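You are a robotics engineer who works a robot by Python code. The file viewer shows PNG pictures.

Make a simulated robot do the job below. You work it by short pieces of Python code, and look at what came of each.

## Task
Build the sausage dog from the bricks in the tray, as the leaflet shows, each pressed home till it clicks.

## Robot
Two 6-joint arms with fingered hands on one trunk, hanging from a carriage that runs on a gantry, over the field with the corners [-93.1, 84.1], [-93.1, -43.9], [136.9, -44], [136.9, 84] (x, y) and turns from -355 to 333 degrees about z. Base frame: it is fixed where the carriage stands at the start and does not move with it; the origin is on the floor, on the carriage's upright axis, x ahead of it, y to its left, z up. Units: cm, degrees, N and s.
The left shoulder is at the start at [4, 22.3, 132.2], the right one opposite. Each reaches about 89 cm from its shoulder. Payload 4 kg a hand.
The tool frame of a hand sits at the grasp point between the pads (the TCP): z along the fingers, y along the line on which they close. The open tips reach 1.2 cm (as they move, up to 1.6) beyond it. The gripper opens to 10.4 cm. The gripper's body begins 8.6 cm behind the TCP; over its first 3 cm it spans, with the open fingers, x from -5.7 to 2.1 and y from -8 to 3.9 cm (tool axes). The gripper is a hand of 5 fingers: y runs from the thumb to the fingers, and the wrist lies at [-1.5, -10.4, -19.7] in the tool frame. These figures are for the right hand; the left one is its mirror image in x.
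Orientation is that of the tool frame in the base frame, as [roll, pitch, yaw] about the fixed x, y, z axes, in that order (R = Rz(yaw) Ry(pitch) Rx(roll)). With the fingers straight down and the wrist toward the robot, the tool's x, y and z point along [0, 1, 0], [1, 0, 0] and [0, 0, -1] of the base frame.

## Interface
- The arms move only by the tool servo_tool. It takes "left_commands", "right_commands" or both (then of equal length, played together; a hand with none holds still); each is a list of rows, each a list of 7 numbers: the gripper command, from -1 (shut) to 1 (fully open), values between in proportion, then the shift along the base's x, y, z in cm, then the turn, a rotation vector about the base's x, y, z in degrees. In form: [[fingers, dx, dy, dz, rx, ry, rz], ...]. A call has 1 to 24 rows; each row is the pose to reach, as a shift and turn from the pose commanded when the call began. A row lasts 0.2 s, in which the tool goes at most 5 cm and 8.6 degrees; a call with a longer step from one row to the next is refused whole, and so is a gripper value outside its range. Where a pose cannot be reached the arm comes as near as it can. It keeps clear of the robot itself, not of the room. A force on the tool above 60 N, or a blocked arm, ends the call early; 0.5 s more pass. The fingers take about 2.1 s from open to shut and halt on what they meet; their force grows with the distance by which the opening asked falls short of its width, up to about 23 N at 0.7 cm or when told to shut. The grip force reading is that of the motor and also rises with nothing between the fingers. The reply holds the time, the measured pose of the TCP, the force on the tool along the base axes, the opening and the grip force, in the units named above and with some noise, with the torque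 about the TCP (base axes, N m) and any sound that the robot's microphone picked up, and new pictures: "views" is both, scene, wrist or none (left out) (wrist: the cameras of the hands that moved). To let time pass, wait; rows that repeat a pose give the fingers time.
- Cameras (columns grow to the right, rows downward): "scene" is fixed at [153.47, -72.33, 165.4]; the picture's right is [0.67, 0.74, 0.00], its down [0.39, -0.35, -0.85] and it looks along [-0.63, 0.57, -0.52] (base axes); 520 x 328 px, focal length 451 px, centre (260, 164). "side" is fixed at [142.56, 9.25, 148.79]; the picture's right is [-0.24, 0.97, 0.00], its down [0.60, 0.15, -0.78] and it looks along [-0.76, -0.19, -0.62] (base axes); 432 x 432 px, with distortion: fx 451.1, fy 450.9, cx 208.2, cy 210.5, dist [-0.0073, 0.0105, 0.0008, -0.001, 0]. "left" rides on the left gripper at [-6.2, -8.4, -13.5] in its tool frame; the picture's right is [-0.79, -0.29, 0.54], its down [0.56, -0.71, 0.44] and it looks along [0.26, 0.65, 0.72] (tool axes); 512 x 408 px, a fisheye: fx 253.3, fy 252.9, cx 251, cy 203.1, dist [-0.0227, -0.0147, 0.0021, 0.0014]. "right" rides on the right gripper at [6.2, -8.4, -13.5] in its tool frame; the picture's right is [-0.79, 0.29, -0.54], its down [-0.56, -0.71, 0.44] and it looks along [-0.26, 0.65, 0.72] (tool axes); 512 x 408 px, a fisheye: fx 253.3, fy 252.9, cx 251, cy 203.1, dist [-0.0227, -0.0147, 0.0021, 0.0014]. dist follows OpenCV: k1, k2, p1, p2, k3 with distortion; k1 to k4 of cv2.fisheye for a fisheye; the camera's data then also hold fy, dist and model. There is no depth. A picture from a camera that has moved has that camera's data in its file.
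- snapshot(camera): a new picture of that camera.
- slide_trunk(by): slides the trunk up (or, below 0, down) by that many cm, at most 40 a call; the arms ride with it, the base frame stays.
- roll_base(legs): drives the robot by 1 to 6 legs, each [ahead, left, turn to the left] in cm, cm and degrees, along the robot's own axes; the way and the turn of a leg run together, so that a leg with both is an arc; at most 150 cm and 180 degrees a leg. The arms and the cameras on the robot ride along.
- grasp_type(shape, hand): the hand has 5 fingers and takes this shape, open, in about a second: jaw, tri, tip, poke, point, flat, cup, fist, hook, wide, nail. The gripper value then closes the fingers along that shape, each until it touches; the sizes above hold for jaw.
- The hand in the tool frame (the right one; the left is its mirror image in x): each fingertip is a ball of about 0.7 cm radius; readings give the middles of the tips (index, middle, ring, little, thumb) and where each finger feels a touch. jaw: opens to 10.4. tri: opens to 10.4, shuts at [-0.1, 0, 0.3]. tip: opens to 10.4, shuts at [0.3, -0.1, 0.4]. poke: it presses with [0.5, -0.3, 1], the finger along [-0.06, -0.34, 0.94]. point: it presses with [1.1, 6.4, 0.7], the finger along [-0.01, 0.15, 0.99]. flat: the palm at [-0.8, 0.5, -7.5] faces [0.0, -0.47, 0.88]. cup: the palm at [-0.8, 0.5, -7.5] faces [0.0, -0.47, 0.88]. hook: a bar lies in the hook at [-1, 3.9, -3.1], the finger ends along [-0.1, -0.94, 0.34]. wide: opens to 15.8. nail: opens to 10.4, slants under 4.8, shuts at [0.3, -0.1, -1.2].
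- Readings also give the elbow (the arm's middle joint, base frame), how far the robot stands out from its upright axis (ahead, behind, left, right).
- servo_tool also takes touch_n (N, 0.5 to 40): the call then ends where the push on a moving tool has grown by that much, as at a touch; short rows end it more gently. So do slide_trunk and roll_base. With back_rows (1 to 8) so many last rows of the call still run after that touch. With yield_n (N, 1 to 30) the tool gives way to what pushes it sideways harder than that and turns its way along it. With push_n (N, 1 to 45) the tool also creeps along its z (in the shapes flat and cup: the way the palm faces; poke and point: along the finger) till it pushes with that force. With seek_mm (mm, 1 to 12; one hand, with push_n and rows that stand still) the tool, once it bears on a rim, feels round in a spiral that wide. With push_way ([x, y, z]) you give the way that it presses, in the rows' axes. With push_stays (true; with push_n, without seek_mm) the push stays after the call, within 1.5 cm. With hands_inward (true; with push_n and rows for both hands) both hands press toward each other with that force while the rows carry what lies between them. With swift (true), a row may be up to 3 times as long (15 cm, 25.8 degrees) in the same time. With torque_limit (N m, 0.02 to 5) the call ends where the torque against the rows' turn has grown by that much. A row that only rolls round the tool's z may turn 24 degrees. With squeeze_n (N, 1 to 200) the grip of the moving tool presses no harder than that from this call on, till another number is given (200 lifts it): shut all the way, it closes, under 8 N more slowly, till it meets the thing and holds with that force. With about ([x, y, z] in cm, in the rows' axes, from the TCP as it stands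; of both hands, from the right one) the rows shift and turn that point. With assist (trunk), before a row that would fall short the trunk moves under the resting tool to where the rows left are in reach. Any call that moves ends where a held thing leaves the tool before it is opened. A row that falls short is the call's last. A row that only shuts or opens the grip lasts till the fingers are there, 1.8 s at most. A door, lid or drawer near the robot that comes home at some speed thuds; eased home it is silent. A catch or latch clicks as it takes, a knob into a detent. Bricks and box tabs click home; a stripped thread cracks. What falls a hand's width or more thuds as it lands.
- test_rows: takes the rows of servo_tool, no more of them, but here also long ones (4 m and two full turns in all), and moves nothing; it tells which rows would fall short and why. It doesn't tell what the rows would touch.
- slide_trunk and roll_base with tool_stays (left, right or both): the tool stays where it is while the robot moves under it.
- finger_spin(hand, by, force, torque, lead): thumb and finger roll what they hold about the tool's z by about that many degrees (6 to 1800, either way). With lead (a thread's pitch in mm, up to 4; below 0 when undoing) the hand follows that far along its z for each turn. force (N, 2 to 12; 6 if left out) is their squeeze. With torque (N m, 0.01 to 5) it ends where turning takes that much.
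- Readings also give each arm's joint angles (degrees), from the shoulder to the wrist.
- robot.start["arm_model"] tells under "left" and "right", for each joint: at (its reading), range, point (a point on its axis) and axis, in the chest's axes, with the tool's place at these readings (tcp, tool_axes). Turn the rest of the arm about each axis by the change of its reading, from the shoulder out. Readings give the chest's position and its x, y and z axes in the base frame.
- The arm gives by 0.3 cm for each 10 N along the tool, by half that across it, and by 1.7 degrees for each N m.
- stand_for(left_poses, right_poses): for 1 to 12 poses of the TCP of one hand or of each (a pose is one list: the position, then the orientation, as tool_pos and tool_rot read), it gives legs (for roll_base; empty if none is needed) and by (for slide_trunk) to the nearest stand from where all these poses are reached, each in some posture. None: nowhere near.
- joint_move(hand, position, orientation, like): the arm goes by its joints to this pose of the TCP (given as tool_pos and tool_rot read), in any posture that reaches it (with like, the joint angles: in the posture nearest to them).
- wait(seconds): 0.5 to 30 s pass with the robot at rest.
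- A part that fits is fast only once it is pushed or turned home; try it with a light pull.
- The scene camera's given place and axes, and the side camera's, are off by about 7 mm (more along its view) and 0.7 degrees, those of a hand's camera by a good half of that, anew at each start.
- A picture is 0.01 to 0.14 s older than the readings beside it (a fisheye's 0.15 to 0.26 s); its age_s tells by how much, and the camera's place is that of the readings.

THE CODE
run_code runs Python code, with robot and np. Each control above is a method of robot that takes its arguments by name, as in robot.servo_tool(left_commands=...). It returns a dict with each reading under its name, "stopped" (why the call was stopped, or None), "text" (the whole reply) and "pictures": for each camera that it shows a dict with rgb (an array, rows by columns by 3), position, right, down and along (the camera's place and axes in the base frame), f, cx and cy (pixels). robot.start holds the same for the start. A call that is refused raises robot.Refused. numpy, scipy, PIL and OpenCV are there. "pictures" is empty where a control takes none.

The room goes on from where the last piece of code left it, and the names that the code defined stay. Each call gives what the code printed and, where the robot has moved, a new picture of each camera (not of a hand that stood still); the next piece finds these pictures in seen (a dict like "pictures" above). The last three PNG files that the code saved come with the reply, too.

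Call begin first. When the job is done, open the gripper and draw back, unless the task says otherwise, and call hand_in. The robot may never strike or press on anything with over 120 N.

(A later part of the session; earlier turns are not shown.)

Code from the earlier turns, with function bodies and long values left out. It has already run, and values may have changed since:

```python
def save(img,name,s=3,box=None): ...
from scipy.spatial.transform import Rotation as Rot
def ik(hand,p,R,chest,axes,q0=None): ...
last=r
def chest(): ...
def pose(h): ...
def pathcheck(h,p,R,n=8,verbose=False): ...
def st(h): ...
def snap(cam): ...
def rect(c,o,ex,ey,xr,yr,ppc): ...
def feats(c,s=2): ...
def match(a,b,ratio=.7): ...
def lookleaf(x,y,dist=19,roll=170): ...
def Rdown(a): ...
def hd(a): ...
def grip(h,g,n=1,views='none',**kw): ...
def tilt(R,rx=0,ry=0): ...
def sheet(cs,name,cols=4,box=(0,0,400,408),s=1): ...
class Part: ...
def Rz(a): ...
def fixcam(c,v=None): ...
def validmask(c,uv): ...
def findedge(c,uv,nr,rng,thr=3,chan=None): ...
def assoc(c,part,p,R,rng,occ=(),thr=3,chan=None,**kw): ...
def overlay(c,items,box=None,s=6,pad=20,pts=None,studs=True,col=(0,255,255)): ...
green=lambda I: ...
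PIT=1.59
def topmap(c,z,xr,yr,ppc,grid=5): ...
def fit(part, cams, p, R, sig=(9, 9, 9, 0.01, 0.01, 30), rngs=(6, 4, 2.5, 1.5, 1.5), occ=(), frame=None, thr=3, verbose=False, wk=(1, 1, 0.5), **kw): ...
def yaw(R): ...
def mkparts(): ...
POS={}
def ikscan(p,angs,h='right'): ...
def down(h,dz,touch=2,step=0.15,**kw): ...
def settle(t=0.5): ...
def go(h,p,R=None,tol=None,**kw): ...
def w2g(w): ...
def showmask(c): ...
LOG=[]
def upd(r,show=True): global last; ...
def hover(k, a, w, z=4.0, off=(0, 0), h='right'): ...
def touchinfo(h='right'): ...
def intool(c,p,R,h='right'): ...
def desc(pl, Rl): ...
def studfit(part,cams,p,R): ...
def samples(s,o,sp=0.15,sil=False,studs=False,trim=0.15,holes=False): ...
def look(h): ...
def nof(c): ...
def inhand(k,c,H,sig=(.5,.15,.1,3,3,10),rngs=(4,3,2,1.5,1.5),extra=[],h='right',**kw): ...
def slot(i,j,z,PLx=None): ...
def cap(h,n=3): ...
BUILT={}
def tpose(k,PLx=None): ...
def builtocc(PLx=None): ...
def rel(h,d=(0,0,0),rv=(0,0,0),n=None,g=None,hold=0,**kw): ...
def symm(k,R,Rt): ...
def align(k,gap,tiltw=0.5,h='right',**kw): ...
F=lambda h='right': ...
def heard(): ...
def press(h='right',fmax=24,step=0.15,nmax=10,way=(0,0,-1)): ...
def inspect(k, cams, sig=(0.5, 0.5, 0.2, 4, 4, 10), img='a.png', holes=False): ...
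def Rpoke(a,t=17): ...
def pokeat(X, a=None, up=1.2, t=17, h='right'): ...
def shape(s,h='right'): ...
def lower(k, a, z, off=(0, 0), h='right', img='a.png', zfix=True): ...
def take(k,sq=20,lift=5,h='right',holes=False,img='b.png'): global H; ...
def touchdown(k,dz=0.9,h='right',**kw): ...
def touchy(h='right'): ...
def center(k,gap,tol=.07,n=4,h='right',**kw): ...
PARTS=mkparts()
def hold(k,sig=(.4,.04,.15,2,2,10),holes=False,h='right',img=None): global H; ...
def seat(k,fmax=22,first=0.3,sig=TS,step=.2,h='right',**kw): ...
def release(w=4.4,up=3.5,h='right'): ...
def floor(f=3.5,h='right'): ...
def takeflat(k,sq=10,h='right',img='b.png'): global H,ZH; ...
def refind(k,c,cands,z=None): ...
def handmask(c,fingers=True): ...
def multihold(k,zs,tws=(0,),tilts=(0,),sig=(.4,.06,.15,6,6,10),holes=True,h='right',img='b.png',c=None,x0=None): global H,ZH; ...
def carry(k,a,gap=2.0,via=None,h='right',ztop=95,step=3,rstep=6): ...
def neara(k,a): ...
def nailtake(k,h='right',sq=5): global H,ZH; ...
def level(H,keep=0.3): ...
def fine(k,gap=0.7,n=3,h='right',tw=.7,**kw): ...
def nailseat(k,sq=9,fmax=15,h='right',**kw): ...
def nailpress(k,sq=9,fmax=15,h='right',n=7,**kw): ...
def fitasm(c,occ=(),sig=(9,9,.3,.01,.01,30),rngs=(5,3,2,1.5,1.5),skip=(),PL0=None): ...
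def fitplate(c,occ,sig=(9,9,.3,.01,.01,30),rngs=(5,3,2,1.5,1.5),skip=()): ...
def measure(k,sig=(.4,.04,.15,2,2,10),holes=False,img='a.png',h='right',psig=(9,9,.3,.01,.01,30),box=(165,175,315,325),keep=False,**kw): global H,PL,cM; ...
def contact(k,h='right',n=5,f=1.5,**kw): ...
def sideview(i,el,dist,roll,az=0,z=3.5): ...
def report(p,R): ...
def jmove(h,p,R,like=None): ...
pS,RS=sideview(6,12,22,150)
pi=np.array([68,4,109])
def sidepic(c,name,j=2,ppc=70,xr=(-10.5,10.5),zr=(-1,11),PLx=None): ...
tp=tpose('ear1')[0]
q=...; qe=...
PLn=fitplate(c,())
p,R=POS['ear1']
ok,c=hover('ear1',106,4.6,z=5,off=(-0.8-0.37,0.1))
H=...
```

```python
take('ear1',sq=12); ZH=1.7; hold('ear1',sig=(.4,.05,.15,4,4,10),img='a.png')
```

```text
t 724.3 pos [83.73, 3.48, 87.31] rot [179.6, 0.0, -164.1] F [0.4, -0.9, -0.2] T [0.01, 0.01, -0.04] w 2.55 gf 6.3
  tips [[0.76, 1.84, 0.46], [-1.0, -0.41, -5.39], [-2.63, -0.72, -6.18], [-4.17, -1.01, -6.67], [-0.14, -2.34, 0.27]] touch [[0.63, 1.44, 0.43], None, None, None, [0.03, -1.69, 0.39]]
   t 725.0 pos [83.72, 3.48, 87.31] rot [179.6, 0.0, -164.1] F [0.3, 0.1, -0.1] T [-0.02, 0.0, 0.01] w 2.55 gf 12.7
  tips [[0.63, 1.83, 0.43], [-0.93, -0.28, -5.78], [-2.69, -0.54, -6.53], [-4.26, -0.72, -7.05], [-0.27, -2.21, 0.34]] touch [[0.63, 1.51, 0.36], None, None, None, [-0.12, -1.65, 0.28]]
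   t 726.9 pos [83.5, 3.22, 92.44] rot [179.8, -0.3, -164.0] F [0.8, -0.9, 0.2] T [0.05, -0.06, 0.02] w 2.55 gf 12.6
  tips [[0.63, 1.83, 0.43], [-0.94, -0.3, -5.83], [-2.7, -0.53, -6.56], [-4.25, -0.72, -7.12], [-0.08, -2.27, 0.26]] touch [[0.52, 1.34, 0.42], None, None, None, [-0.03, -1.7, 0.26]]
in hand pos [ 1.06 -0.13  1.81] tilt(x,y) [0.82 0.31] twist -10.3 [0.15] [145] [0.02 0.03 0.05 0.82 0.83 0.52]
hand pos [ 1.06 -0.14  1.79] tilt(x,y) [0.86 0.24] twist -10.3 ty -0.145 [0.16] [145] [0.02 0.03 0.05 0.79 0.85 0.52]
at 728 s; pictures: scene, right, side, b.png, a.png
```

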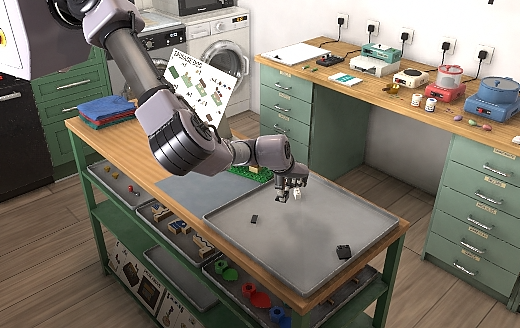

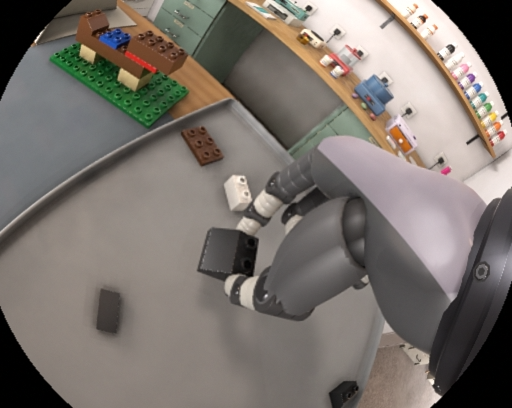

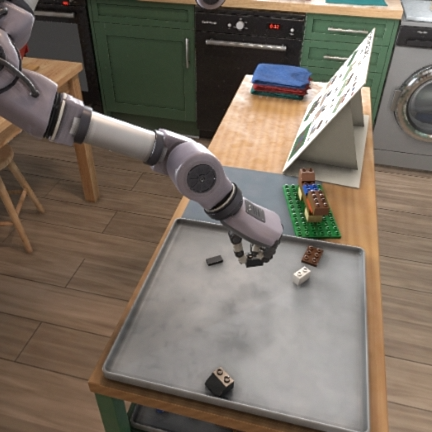

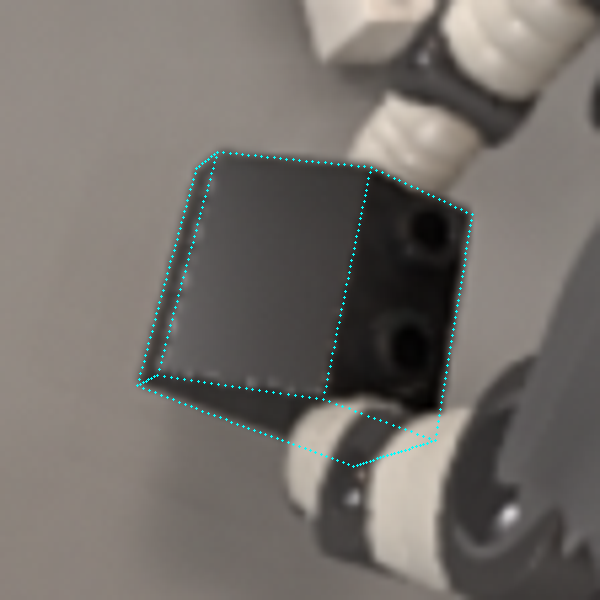

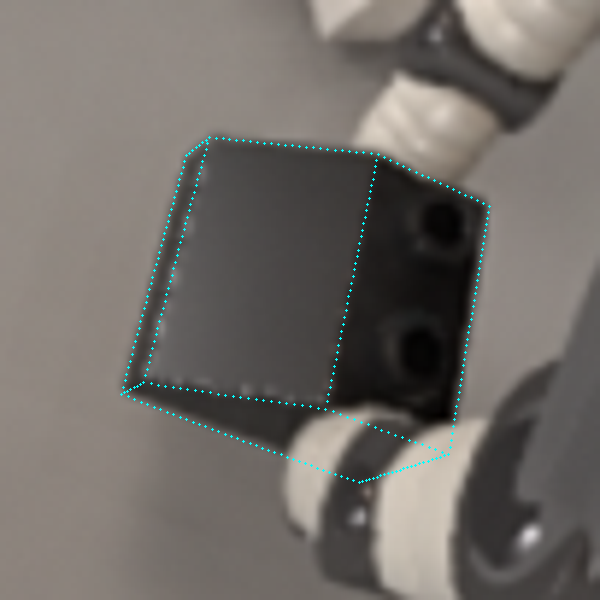

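```python
ZH=1.75; PL=(np.array([57.55,11.85,85.25]),Rz(17.3))
carry('ear1',187,via=[((80,4,97),Rdown(112)),((70,7,100),Rdown(155))],ztop=98.5,gap=2.0); F(); print(last['right_joint angles'])
ES=(.1,.04,.08,1,1,1.5); PSG=(9,9,.3,.3,.3,30)
d,rv,ab=measure('ear1',sig=ES,psig=PSG,box=(130,140,330,340))
# local check on the head alone
c=cM; q,Q=c['right_pose']; oc=[(PARTS['ear1'],q+Q@H[0],Q@H[1])]
for k in ['head','red','blue','tail','body']:
    tp_,tR_=tpose(k,measure.PL); p,R=fit(PARTS[k],[c],tp_,tR_,sig=(.5,.5,.01,.01,.01,.01),frame=tR_,occ=oc+[(PARTS[n],*tpose(n,measure.PL)) for n in BUILT if n!=k],rngs=(3,2,1.5)); print(k,(p-tp_)@tR_,fit.med,fit.n,fit.sd[:2])
```

```text
t 735.4 pos [60.74, 12.45, 96.15] rot [180.0, 0.6, -83.0] F [-0.4, -0.2, -0.4] T [-0.01, -0.02, 0.0] w 2.43 gf 11.8
[16.5, 20.3, 0.0, 85.1, 56.7, -95.0, -77.8]
hand pos [ 1.06 -0.13  1.84] tilt(x,y) [1.21 0.13] twist -9.3 ty -0.12 med [0.25] n [138] | plate [ 0.03 -0.12  0.07] 16.8 [0.32] 
   TO GO [ 0.11 -0.25 -1.91] turn [ 0.2  -0.17  0.39]
head [ 0.01  0.02 -0.  ] [0.33] [136] [0.01 0.01]
red [ 0.04 -0.02 -0.  ] [0.83] [61] [0.05 0.02]
blue [ 0.   -0.06  0.  ] [0.27] [71] [0.03 0.02]
tail [-0.01 -0.02 -0.  ] [0.36] [155] [0.02 0.02]
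body [-0.04  0.02 -0.  ] [0.3] [195] [0.03 0.01]
at 736 s; pictures: scene, right, side, a.png
```

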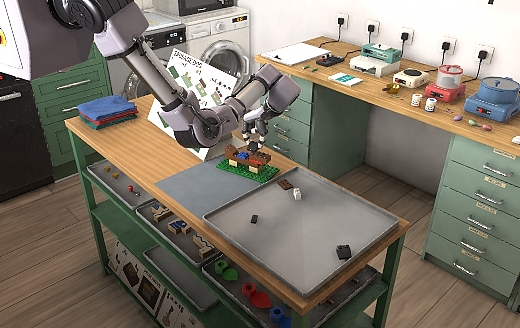

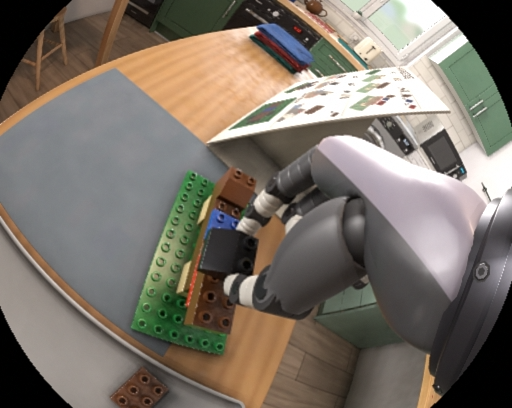

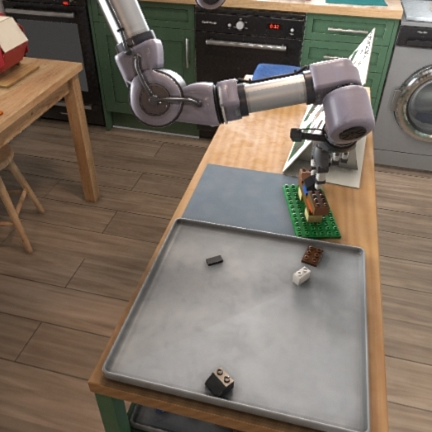

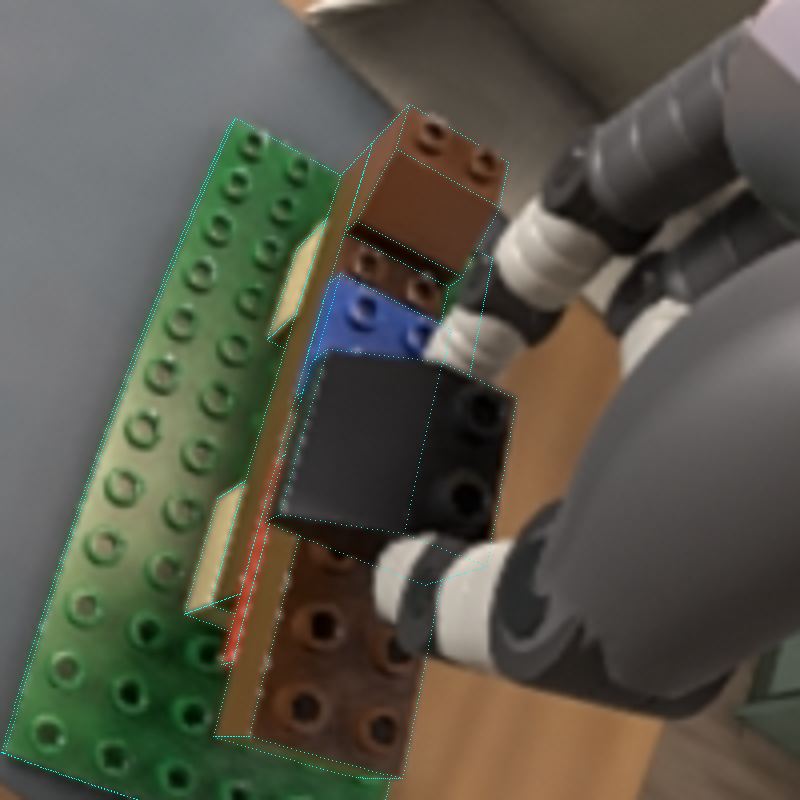

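```python
PL=(np.array([57.58,11.75,85.27]),Rz(16.9))
H=level(H,1.0); ZH=1.78
fine('ear1',gap=0.9,sig=ES,psig=PSG,keep=True); _=center('ear1',0.55,sig=ES,psig=PSG,keep=True,tol=.06)
d,dc=contact('ear1',sig=ES,psig=PSG,keep=True); touchinfo()
```

```text
hand pos [ 1.06 -0.14  1.84] tilt(x,y) [1.42 0.02] twist -9.2 ty -0.13 med [0.25] n [138] | plate [-0.01 -0.02  0.05] 16.8 [0.34] 
   TO GO [ 0.11 -0.26 -1.91] turn [ 0.43 -0.09  0.52]
hand pos [ 1.07 -0.14  1.83] tilt(x,y) [1.14 0.29] twist -8.7 ty -0.13 med [0.24] n [140] | plate [ 0.04 -0.01  0.09] 16.8 [0.27] 
   TO GO [-0.05 -0.02 -0.91] turn [ 0.02 -0.33  0.48]
hand pos [ 1.1  -0.15  1.82] tilt(x,y) [1.45 0.22] twist -8.9 ty -0.13 med [0.28] n [136] | plate [-0.02  0.09  0.06] 16.8 [0.28] 
   TO GO [ 0.04  0.06 -0.92] turn [ 0.39 -0.28  0.26]
hand pos [ 1.1  -0.15  1.81] tilt(x,y) [1.48 0.24] twist -8.9 ty -0.13 med [0.27] n [139] | plate [-0.03  0.09  0.05] 16.8 [0.27] 
   TO GO [ 0.04  0.06 -0.93] turn [ 0.37 -0.29  0.3 ]
hand pos [ 1.08 -0.15  1.83] tilt(x,y) [1.37 0.08] twist -8.9 ty -0.14 med [0.26] n [135] | plate [ 0.04 -0.08 -0.  ] 16.7 [0.28] 
   TO GO [-0.05 -0.02 -0.51] turn [ 0.31 -0.13  0.25]
   t 744.6 pos [60.94, 12.25, 94.18] rot [179.8, 0.6, -82.6] F [0.5, -0.9, 3.8] T [-0.01, 0.02, 0.0] w 2.47 gf 11.6
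hand pos [ 1.04 -0.15  1.75] tilt(x,y) [1.44 0.06] twist -9.2 ty -0.17 med [0.41] n [137] | plate [-0.07  0.06 -0.08] 16.7 [0.26] 
   TO GO [-0.07 -0.07 -0.19] turn [ 0.38 -0.18 -0.02]
   with contact depth [-0.12 -0.02 -0.3 ]
  tips [[0.63, 1.83, 0.43], [-0.94, -0.3, -5.83], [-2.7, -0.53, -6.56], [-4.25, -0.72, -7.12], [-0.1, -2.13, 0.33]] touch [[0.57, 1.41, 0.34], None, None, None, [0.12, -1.78, 0.34]]
at 745 s; pictures: scene, right, side, a.png
```

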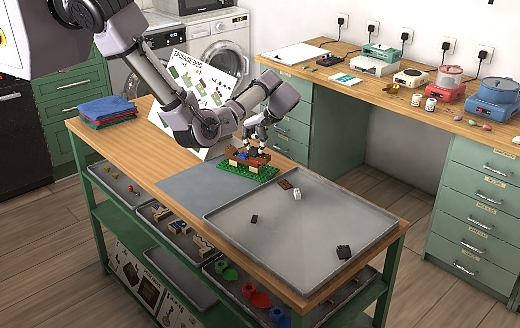

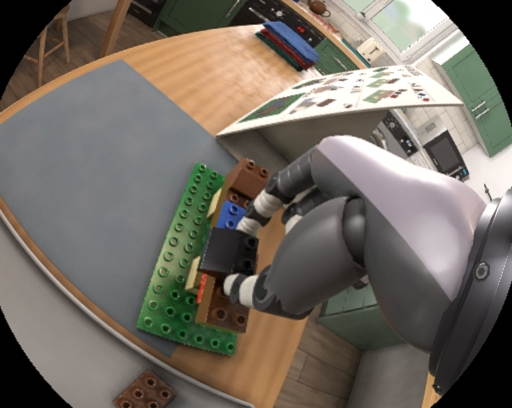

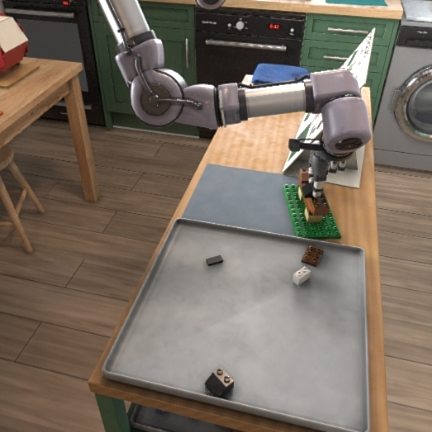

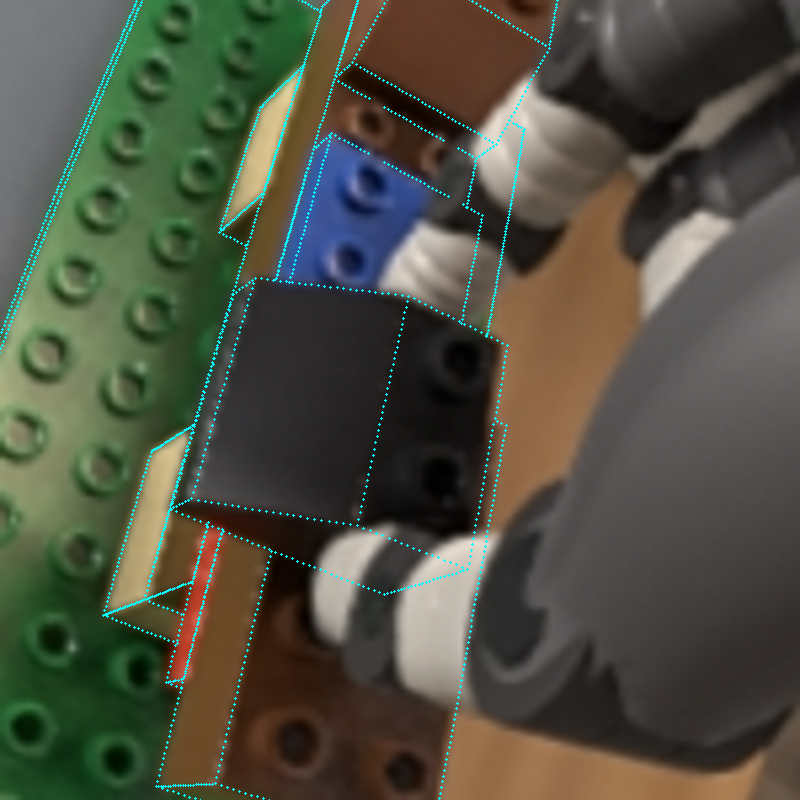

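```python
FS=(.3,.06,.3,6,6,5)
d,rv,ab=measure('ear1',sig=FS,psig=PSG); d,rv,ab=measure('ear1',sig=FS,psig=PSG); F(); touchinfo()
```

```text
hand pos [ 1.01 -0.14  1.73] tilt(x,y) [0.59 0.31] twist -8.8 ty -0.16 med [0.39] n [137] | plate [-0.07  0.06 -0.08] 16.7 [0.26] 
   TO GO [-0.08 -0.1  -0.22] turn [-0.5  -0.3   0.28]
hand pos [ 0.99 -0.18  1.66] tilt(x,y) [-0.87  0.76] twist -7.9 ty -0.18 med [0.37] n [136] | plate [-0.08  0.06 -0.08] 16.7 [0.27] 
   TO GO [-0.12 -0.11 -0.31] turn [-2.01 -0.52  1.25]
   t 746.4 pos [60.94, 12.25, 94.18] rot [179.8, 0.6, -82.5] F [0.1, -0.9, 1.7] T [-0.02, 0.05, -0.01] w 2.47 gf 11.9
  tips [[0.63, 1.83, 0.43], [-0.94, -0.3, -5.83], [-2.7, -0.53, -6.56], [-4.25, -0.72, -7.12], [-0.1, -2.13, 0.33]] touch [[0.62, 1.4, 0.46], None, None, None, [0.14, -1.76, 0.34]]
at 746 s; pictures: scene, side, a.png
```

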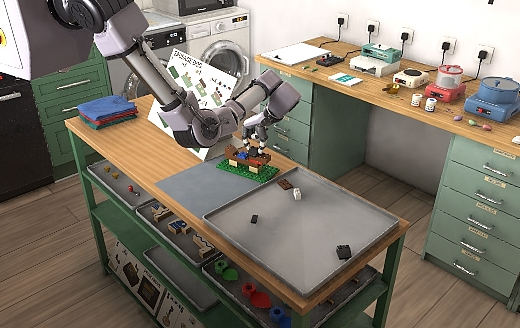

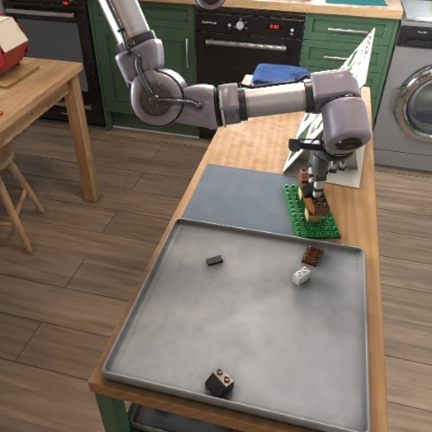

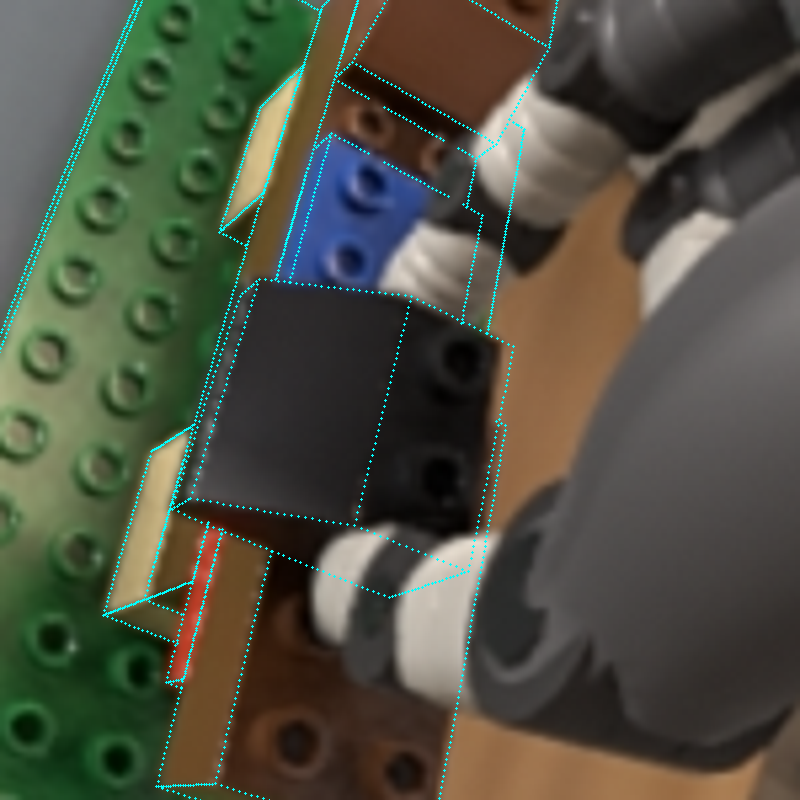

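```python
print(cM['rgb'][250,250:264].tolist())
dark=lambda I: 2*np.minimum(np.maximum(I[...,0],I[...,2]),75)
H=(np.array([1.06,-.14,1.78]),level(H,0)[1])
for i in range(2): d,rv,ab=measure('ear1',sig=FS,psig=PSG,chan=dark,sil=True,keep=True)
```

```text
[[9, 7, 6], [11, 9, 8], [14, 12, 11], [17, 15, 14], [19, 16, 15], [21, 14, 10], [43, 29, 18], [98, 73, 52], [143, 108, 80], [148, 108, 76], [147, 106, 72], [144, 104, 70], [143, 103, 70], [143, 103, 70]]
hand pos [ 0.97 -0.13  1.95] tilt(x,y) [-0.25 -6.75] twist -8.1 ty -0.15 med [0.26] n [78] | plate [-0.08  0.06 -0.08] 16.7 [0.27] 
   TO GO [-0.08 -0.14 -0.  ] turn [-0.26  6.8   1.09]
hand pos [ 0.97 -0.12  1.96] tilt(x,y) [-0.16 -6.49] twist -8.2 ty -0.14 med [0.26] n [78] | plate [-0.07  0.06 -0.08] 16.7 [0.26] 
   TO GO [-0.07 -0.14  0.01] turn [-0.22  6.51  0.9 ]
at 748 s; pictures: scene, side, a.png
```

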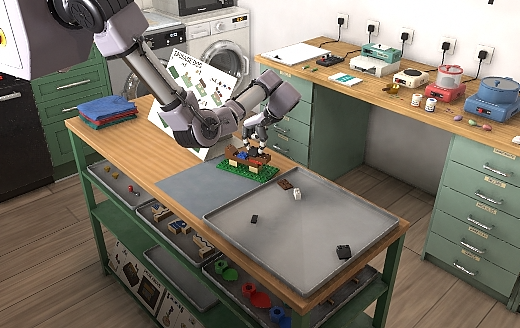

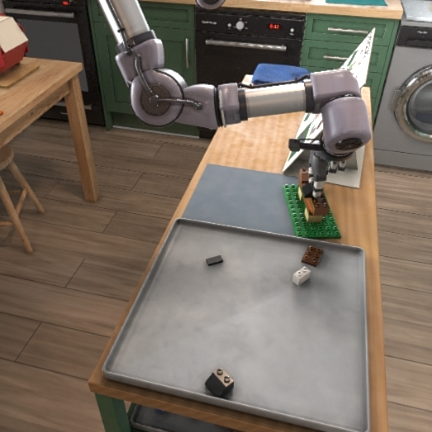

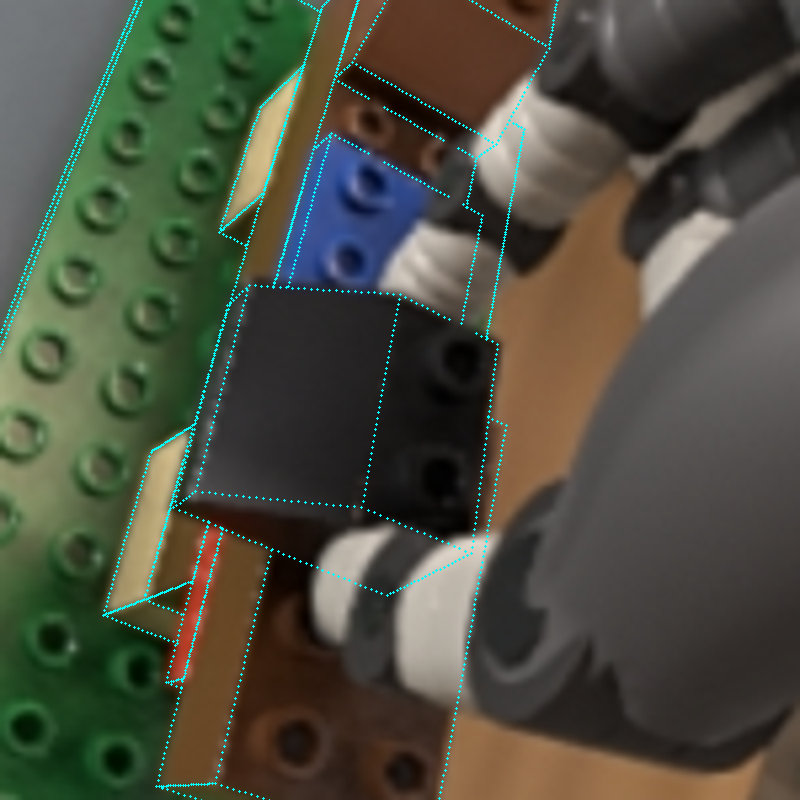

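```python
def blackfit(k,c,H0,sig=FS,h='right'):
    c1=nof(c); I=c['rgb'].astype(float); dk=np.minimum(np.maximum(I[...,0],I[...,2]),75)*1.6
    c1['rgb']=np.dstack([dk,dk,dk])
    q,Q=c[h+'_pose']; p,R=fit(PARTS[k],[c1],q+Q@H0[0],Q@H0[1],sig=sig,frame=Q,rngs=(3,2,1.5,1.5),thr=2)
    print(desc(*intool(c,p,R)),fit.med,fit.n,fit.sd); return p,R
H0=(np.array([1.06,-.15,1.76]),level(H,0)[1])
p,R=blackfit('ear1',cM,H0); save(overlay(dict(cM,rgb=np.clip(cM['rgb']*2.2,0,255).astype(np.uint8)),[(PARTS['ear1'],p,R)],s=800,pad=12),'a.png',1)
tp_,tR_=tpose('ear1',measure.PL); r=np.array([-PIT/2,0,0]); print((tp_+tR_@r-p-R@r)@PL[1],np.degrees(Rot.from_matrix(tR_@R.T).as_rotvec())@PL[1])
s=snap('side'); save(s['rgb'],'b.png',12,(290,160,350,230))
```

```text
pos [ 0.94 -0.1   1.85] tilt(x,y) [-0.77  0.31] twist -8.0 [0.32] [132] [0.03 0.04 0.07 1.   1.06 0.63]
[-0.06 -0.17 -0.12] [-1.85 -0.12  1.14]
at 748 s; pictures: a.png, b.png
```

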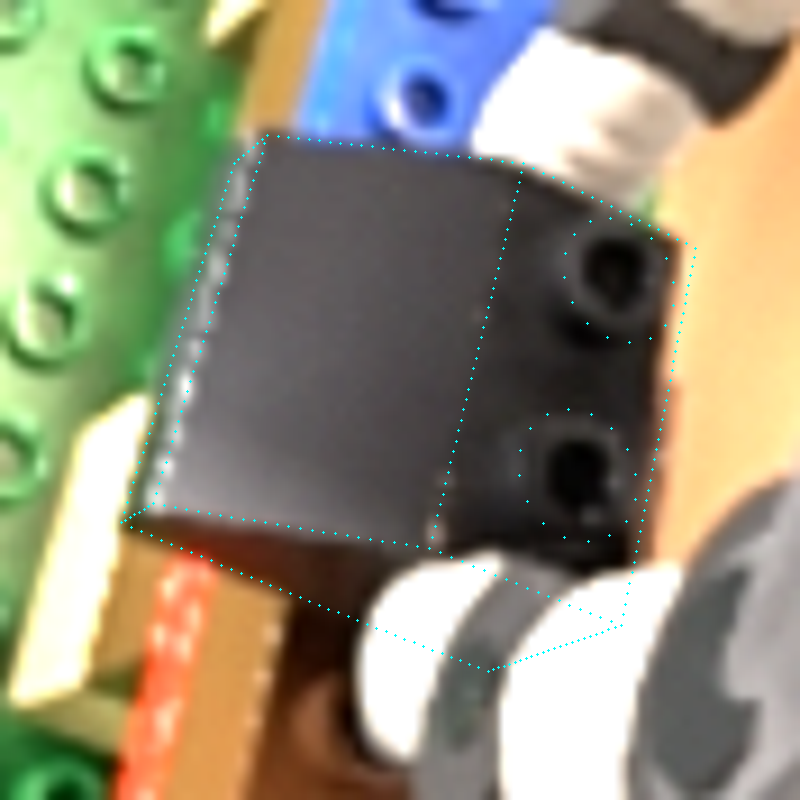

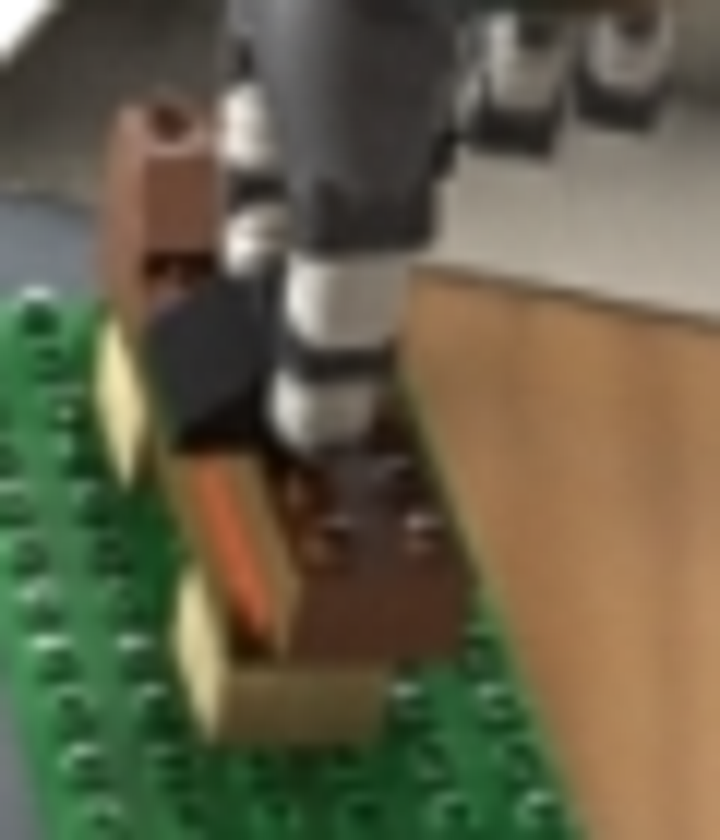

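```python
def press2(k,fmax=12,step=.15,n=8,h='right'):
    ck=False
    for i in range(n):
        rel(h,[0,0,-step],n=2,hold=2); ck=heard(); F(h); print('      ',last.get(h+'_touch'))
        if ck or last.get('stopped') or last[h+'_mean force'][2]>fmax: break
    return ck
H=H0; ZH=1.76
print(press2('ear1')); d,rv,ab=measure('ear1',sig=ES,psig=PSG,keep=True)
save(overlay(dict(cM,rgb=np.clip(cM['rgb']*2.2,0,255).astype(np.uint8)),[(PARTS['ear1'],*tpose('ear1',measure.PL))],s=800,pad=12),'a.png',1)
```

```text
t 748.5 pos [61.11, 12.42, 94.25] rot [179.7, 0.7, -82.4] F [-0.9, -1.8, 5.7] T [-0.02, 0.04, 0.0] w 2.45 gf 11.9
       [[0.63, 1.35, 0.36], None, None, None, [0.02, -1.74, 0.28]]
   t 749.4 pos [61.12, 12.42, 94.22] rot [179.7, 0.7, -82.5] F [-0.3, -1.4, 7.2] T [-0.04, 0.1, 0.0] w 2.46 gf 12.2
       [[0.69, 1.37, 0.43], None, None, None, [0.04, -1.6, 0.27]]
   t 750.3 pos [61.04, 12.32, 94.17] rot [179.7, 0.7, -82.4] F [-0.9, -0.8, 10.8] T [-0.08, 0.07, -0.01] w 2.49 gf 11.9
       [[0.74, 1.38, 0.34], None, None, None, [0.12, -1.72, 0.25]]
   t 751.2 pos [61.04, 12.35, 94.13] rot [179.7, 0.7, -82.4] F [-1.6, -2.0, 11.5] T [-0.11, 0.04, 0.02] w 2.54 gf 11.8
       [[0.81, 1.46, 0.43], None, None, None, [0.14, -1.66, 0.31]]
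   t 752.1 pos [61.01, 12.34, 94.0] rot [179.7, 0.7, -82.4] F [-0.7, -3.1, 14.1] T [-0.06, 0.02, -0.01] w 2.56 gf 12.1
       [[0.79, 1.45, 0.37], None, None, None, [0.06, -1.75, 0.33]]
False
hand pos [ 0.98 -0.08  1.64] tilt(x,y) [ 0.07 -0.14] twist -8.5 ty -0.12 med [0.42] n [138] | plate [0.05 0.05 0.18] 16.7 [0.27] 
   TO GO [-0.05 -0.2  -0.11] turn [-0.99  0.15  0.67]
at 753 s; pictures: scene, side, a.png
```

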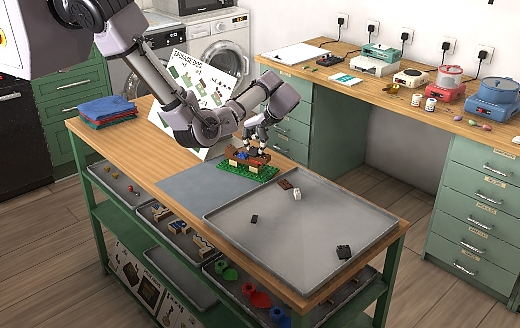

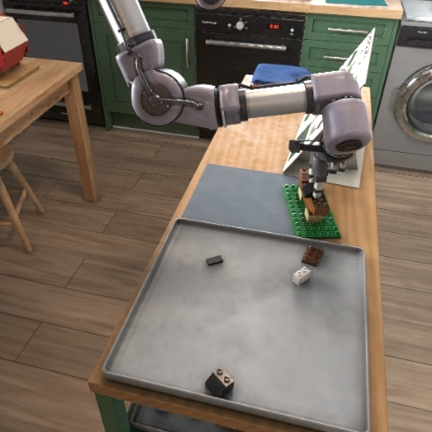

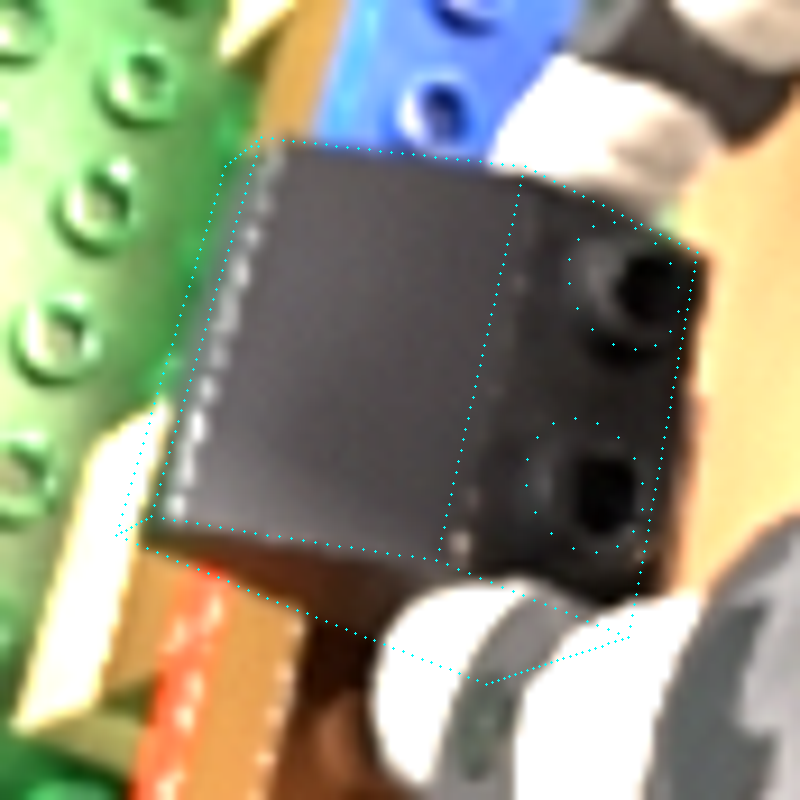

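```python
def touchy(h='right'):
    ys=[];xs=[]
    for t_ in LOG[-3:]:
        for ln in t_.split('\n'):
            if ln.startswith(h+'_touch'):
                T=eval(ln.split(': ')[1].replace('-,','None,').replace('-]','None]'))
                f=[x for x in T[:4] if x]
                if f and T[4]: m=(np.mean(f,0)+T[4])/2; ys.append(m[1]); xs.append(m[0])
    if not ys: return None
    tw=(np.degrees(np.arctan2(H[1][1,0],H[1][0,0]))+45)%90-45
    return float(np.mean(ys)+(H[0][0]-np.mean(xs))*np.tan(np.radians(tw)))
def unload(h='right',extra=0.25):
    for i in range(8):
        if last[h+'_ft_force'][2]<1.5: break
        rel(h,(0,0,0.25),n=2,hold=1)
    if extra: rel(h,(0,0,extra),n=2,hold=1)
    F(h)
unload(extra=0.6); touchinfo()
ZH=1.55; H=(np.array([1.0,-.26,1.55]),H[1])
for i in range(2): d,rv,ab=measure('ear1',sig=(.2,.04,.15,3,3,3),psig=PSG)
```

```text
t 754.1 pos [61.07, 12.31, 94.33] rot [-180.0, 0.8, -82.5] F [0.6, 0.3, -1.6] T [0.01, -0.05, -0.02] w 2.52 gf 12.0
  tips [[0.64, 1.79, 0.42], [-0.94, -0.3, -5.83], [-2.7, -0.53, -6.56], [-4.25, -0.72, -7.12], [-0.11, -2.07, 0.32]] touch [[0.58, 1.5, 0.36], None, None, None, [-0.08, -1.68, 0.3]]
hand pos [ 1.02 -0.17  1.58] tilt(x,y) [0.75 1.18] twist -9.1 ty -0.16 med [0.36] n [134] | plate [ 0.31 -0.24  0.64] 18.4 [0.34] 
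   TO GO [ 0.1  -0.22  0.07] turn [-1.25 -1.98  1.71]
hand pos [ 1.03 -0.17  1.49] tilt(x,y) [-0.54  0.21] twist -8.0 ty -0.18 med [0.44] n [135] | plate [ 0.31 -0.23  0.63] 16.4 [0.34] 
   TO GO [ 0.09 -0.29 -0.04] turn [-2.5  -0.75  0.84]
at 755 s; pictures: scene, right, side, a.png
```

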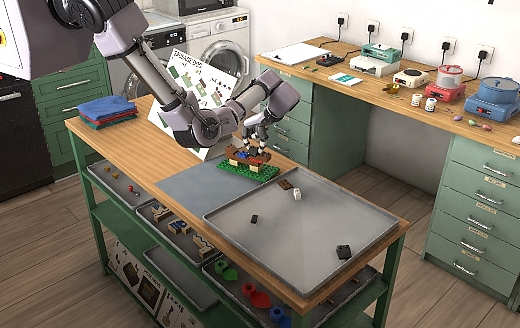

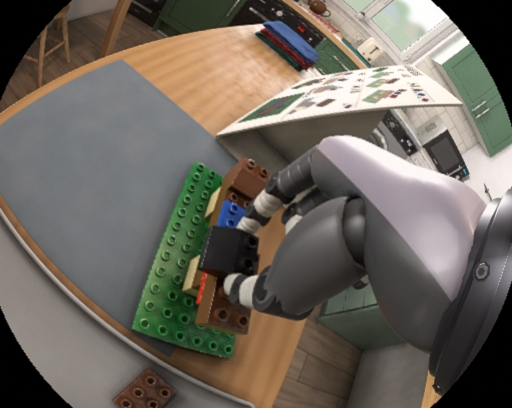

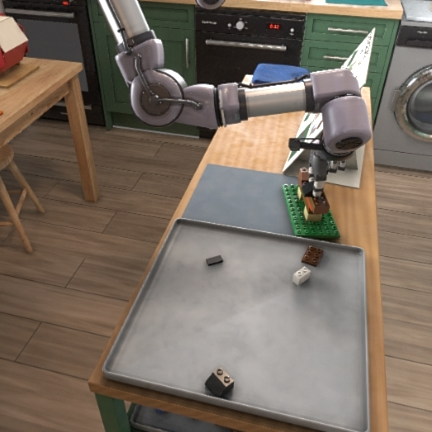

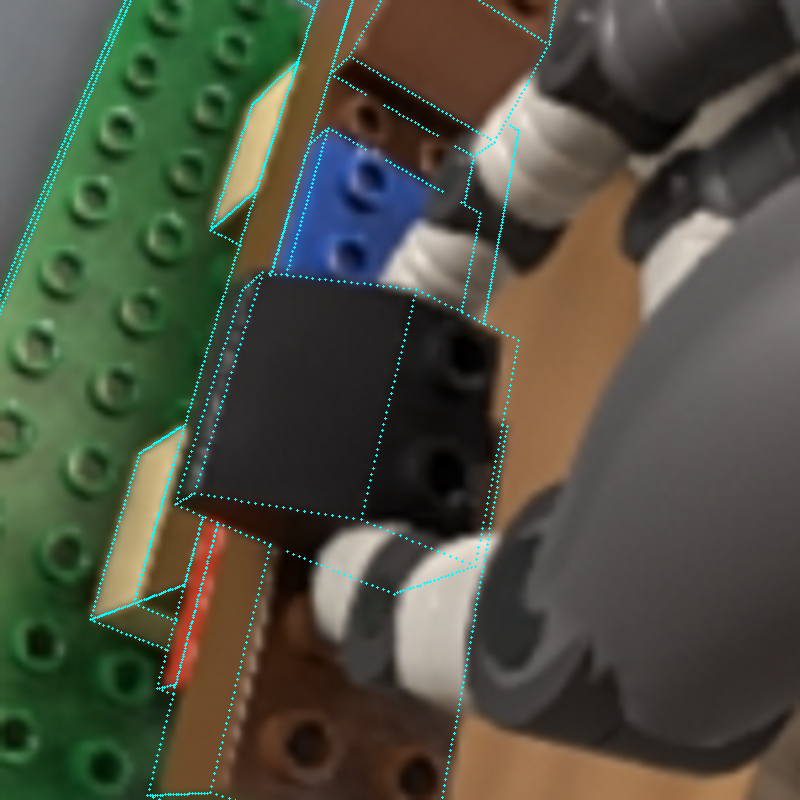

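```python
for i in range(8):
    rel('right',[0,0,-0.15],n=2,hold=2); F()
    if last['right_mean force'][2]>1.5: break
touchinfo()
PSG2=(9,9,.5,2,2,30)
d,rv,ab=measure('ear1',sig=(.2,.04,.15,3,3,3),psig=PSG2); print(np.degrees(Rot.from_matrix(measure.PL[1]).as_rotvec()))
save(overlay(dict(cM,rgb=np.clip(cM['rgb']*2.2,0,255).astype(np.uint8)),[(PARTS['ear1'],*tpose('ear1',measure.PL))],s=800,pad=12),'b.png',1)
```

```text
t 756.2 pos [61.07, 12.19, 94.3] rot [-180.0, 0.8, -82.5] F [0.8, 0.3, -0.5] T [0.0, -0.03, 0.0] w 2.53 gf 12.1
   t 757.1 pos [60.99, 12.26, 93.91] rot [179.9, 0.8, -82.5] F [-0.2, -0.3, -0.9] T [0.01, 0.0, -0.01] w 2.53 gf 12.7
   t 758.0 pos [60.96, 12.16, 93.92] rot [179.9, 0.8, -82.5] F [0.0, -0.6, -0.3] T [-0.01, 0.01, 0.0] w 2.53 gf 12.6
   t 758.9 pos [60.93, 12.18, 93.7] rot [179.9, 0.8, -82.5] F [0.6, -1.0, 0.2] T [0.0, 0.03, -0.04] w 2.53 gf 12.0
  >> 759.8 heard: click
   t 759.8 pos [60.93, 12.32, 93.66] rot [179.9, 0.8, -82.5] F [-0.3, -1.2, 5.3] T [-0.03, 0.02, 0.01] w 2.54 gf 11.9
  tips [[0.64, 1.79, 0.42], [-0.94, -0.3, -5.83], [-2.7, -0.53, -6.56], [-4.25, -0.72, -7.12], [-0.06, -2.16, 0.35]] touch [[0.68, 1.46, 0.43], None, None, None, [0.09, -1.62, 0.27]]
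hand pos [ 1.04 -0.16  1.48] tilt(x,y) [-0.87  1.15] twist -7.1 ty -0.17 med [0.34] n [132] | plate [0.25 0.08 0.05] 16.5 [0.25] 
   TO GO [-0.01 -0.11  0.06] turn [-2.32 -0.86  1.96]
[-0.55  0.02 16.5 ]
at 760 s; pictures: scene, right, side, a.png, b.png
```

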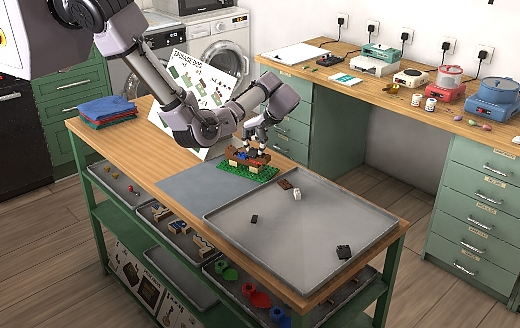

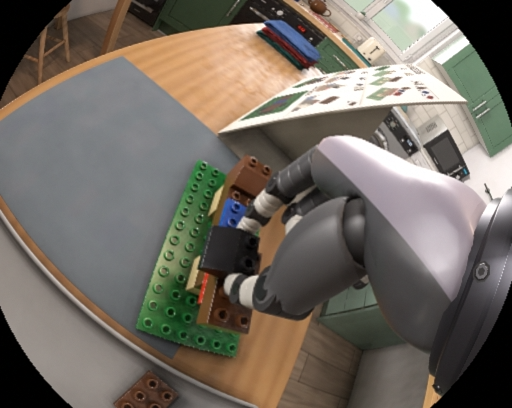

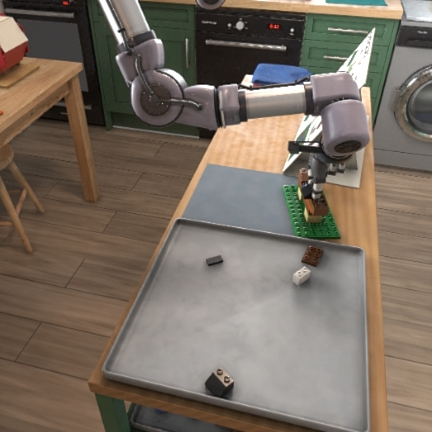

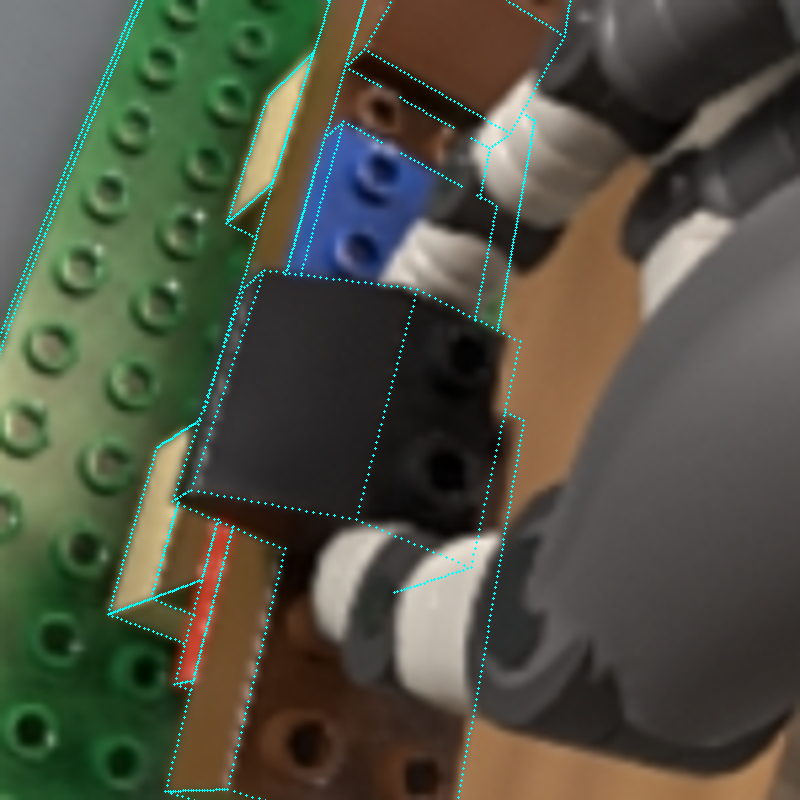

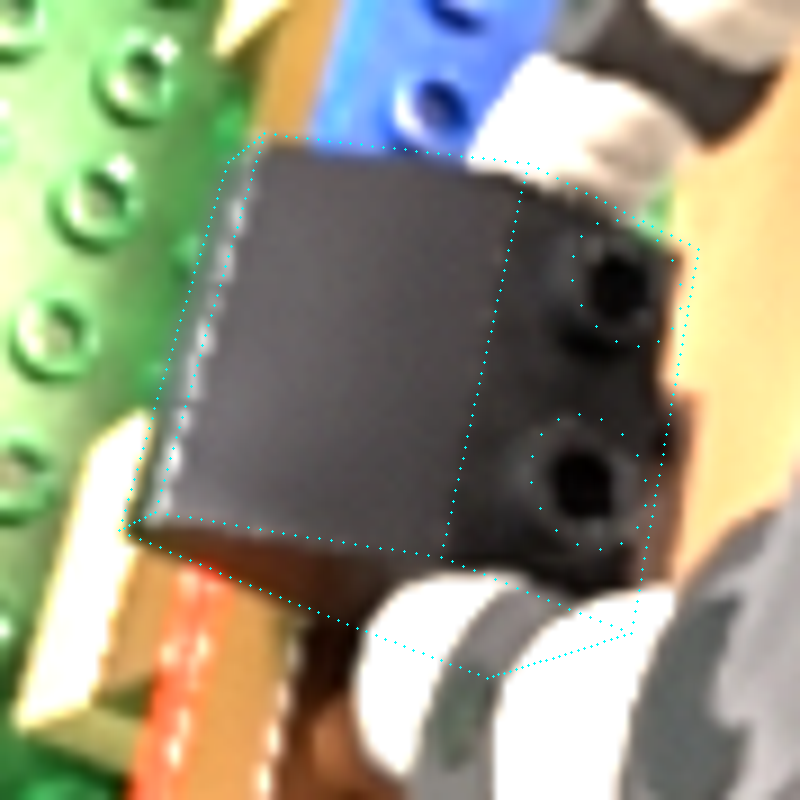

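```python
rel('right',[0,0,-0.12],n=2,hold=2); F(); touchinfo()
release(w=3.7,up=4); BUILT['ear1']=1
PL=(measure.PL[0]*[1,1,0]+[0,0,85.27],Rz(16.5))
go('right',slot(10,5.5,13),Rdown(175)); ca=look('right'); PLn=fitplate(ca,()); PL=(PLn[0]*[1,1,0]+[0,0,85.27],PLn[1])
save(overlay(dict(ca,rgb=np.clip(ca['rgb']*1.6,0,255).astype(np.uint8)),[(PARTS['head'],*tpose('head',PLn))]+[(PARTS[k],*tpose(k,PLn)) for k in BUILT if k!='head'],s=900,pad=50,studs=False),'a.png',1)
```

```text
t 761.3 pos [60.93, 12.34, 93.63] rot [-180.0, 0.8, -82.4] F [-0.9, -2.6, 7.1] T [-0.04, 0.0, -0.03] w 2.54 gf 11.6
  tips [[0.64, 1.79, 0.42], [-0.94, -0.3, -5.83], [-2.7, -0.53, -6.56], [-4.25, -0.72, -7.12], [-0.06, -2.16, 0.35]] touch [[0.67, 1.47, 0.36], None, None, None, [0.08, -1.71, 0.27]]
   t 762.7 pos [61.1, 12.29, 93.78] rot [-180.0, 0.7, -82.5] F [-0.6, 0.2, -1.3] T [0.02, -0.05, -0.03] w 2.4 gf 12.4
   t 764.3 pos [61.08, 12.31, 93.83] rot [-180.0, 0.8, -82.5] F [-0.3, -0.2, -0.2] T [0.06, 0.02, -0.02] w 3.59 gf 0.0
plate [57.89 11.7  85.19] 18.12 [0.33] [1091] moved [ 0.07 -0.13 -0.08]
at 768 s; pictures: scene, right, side, a.png
```

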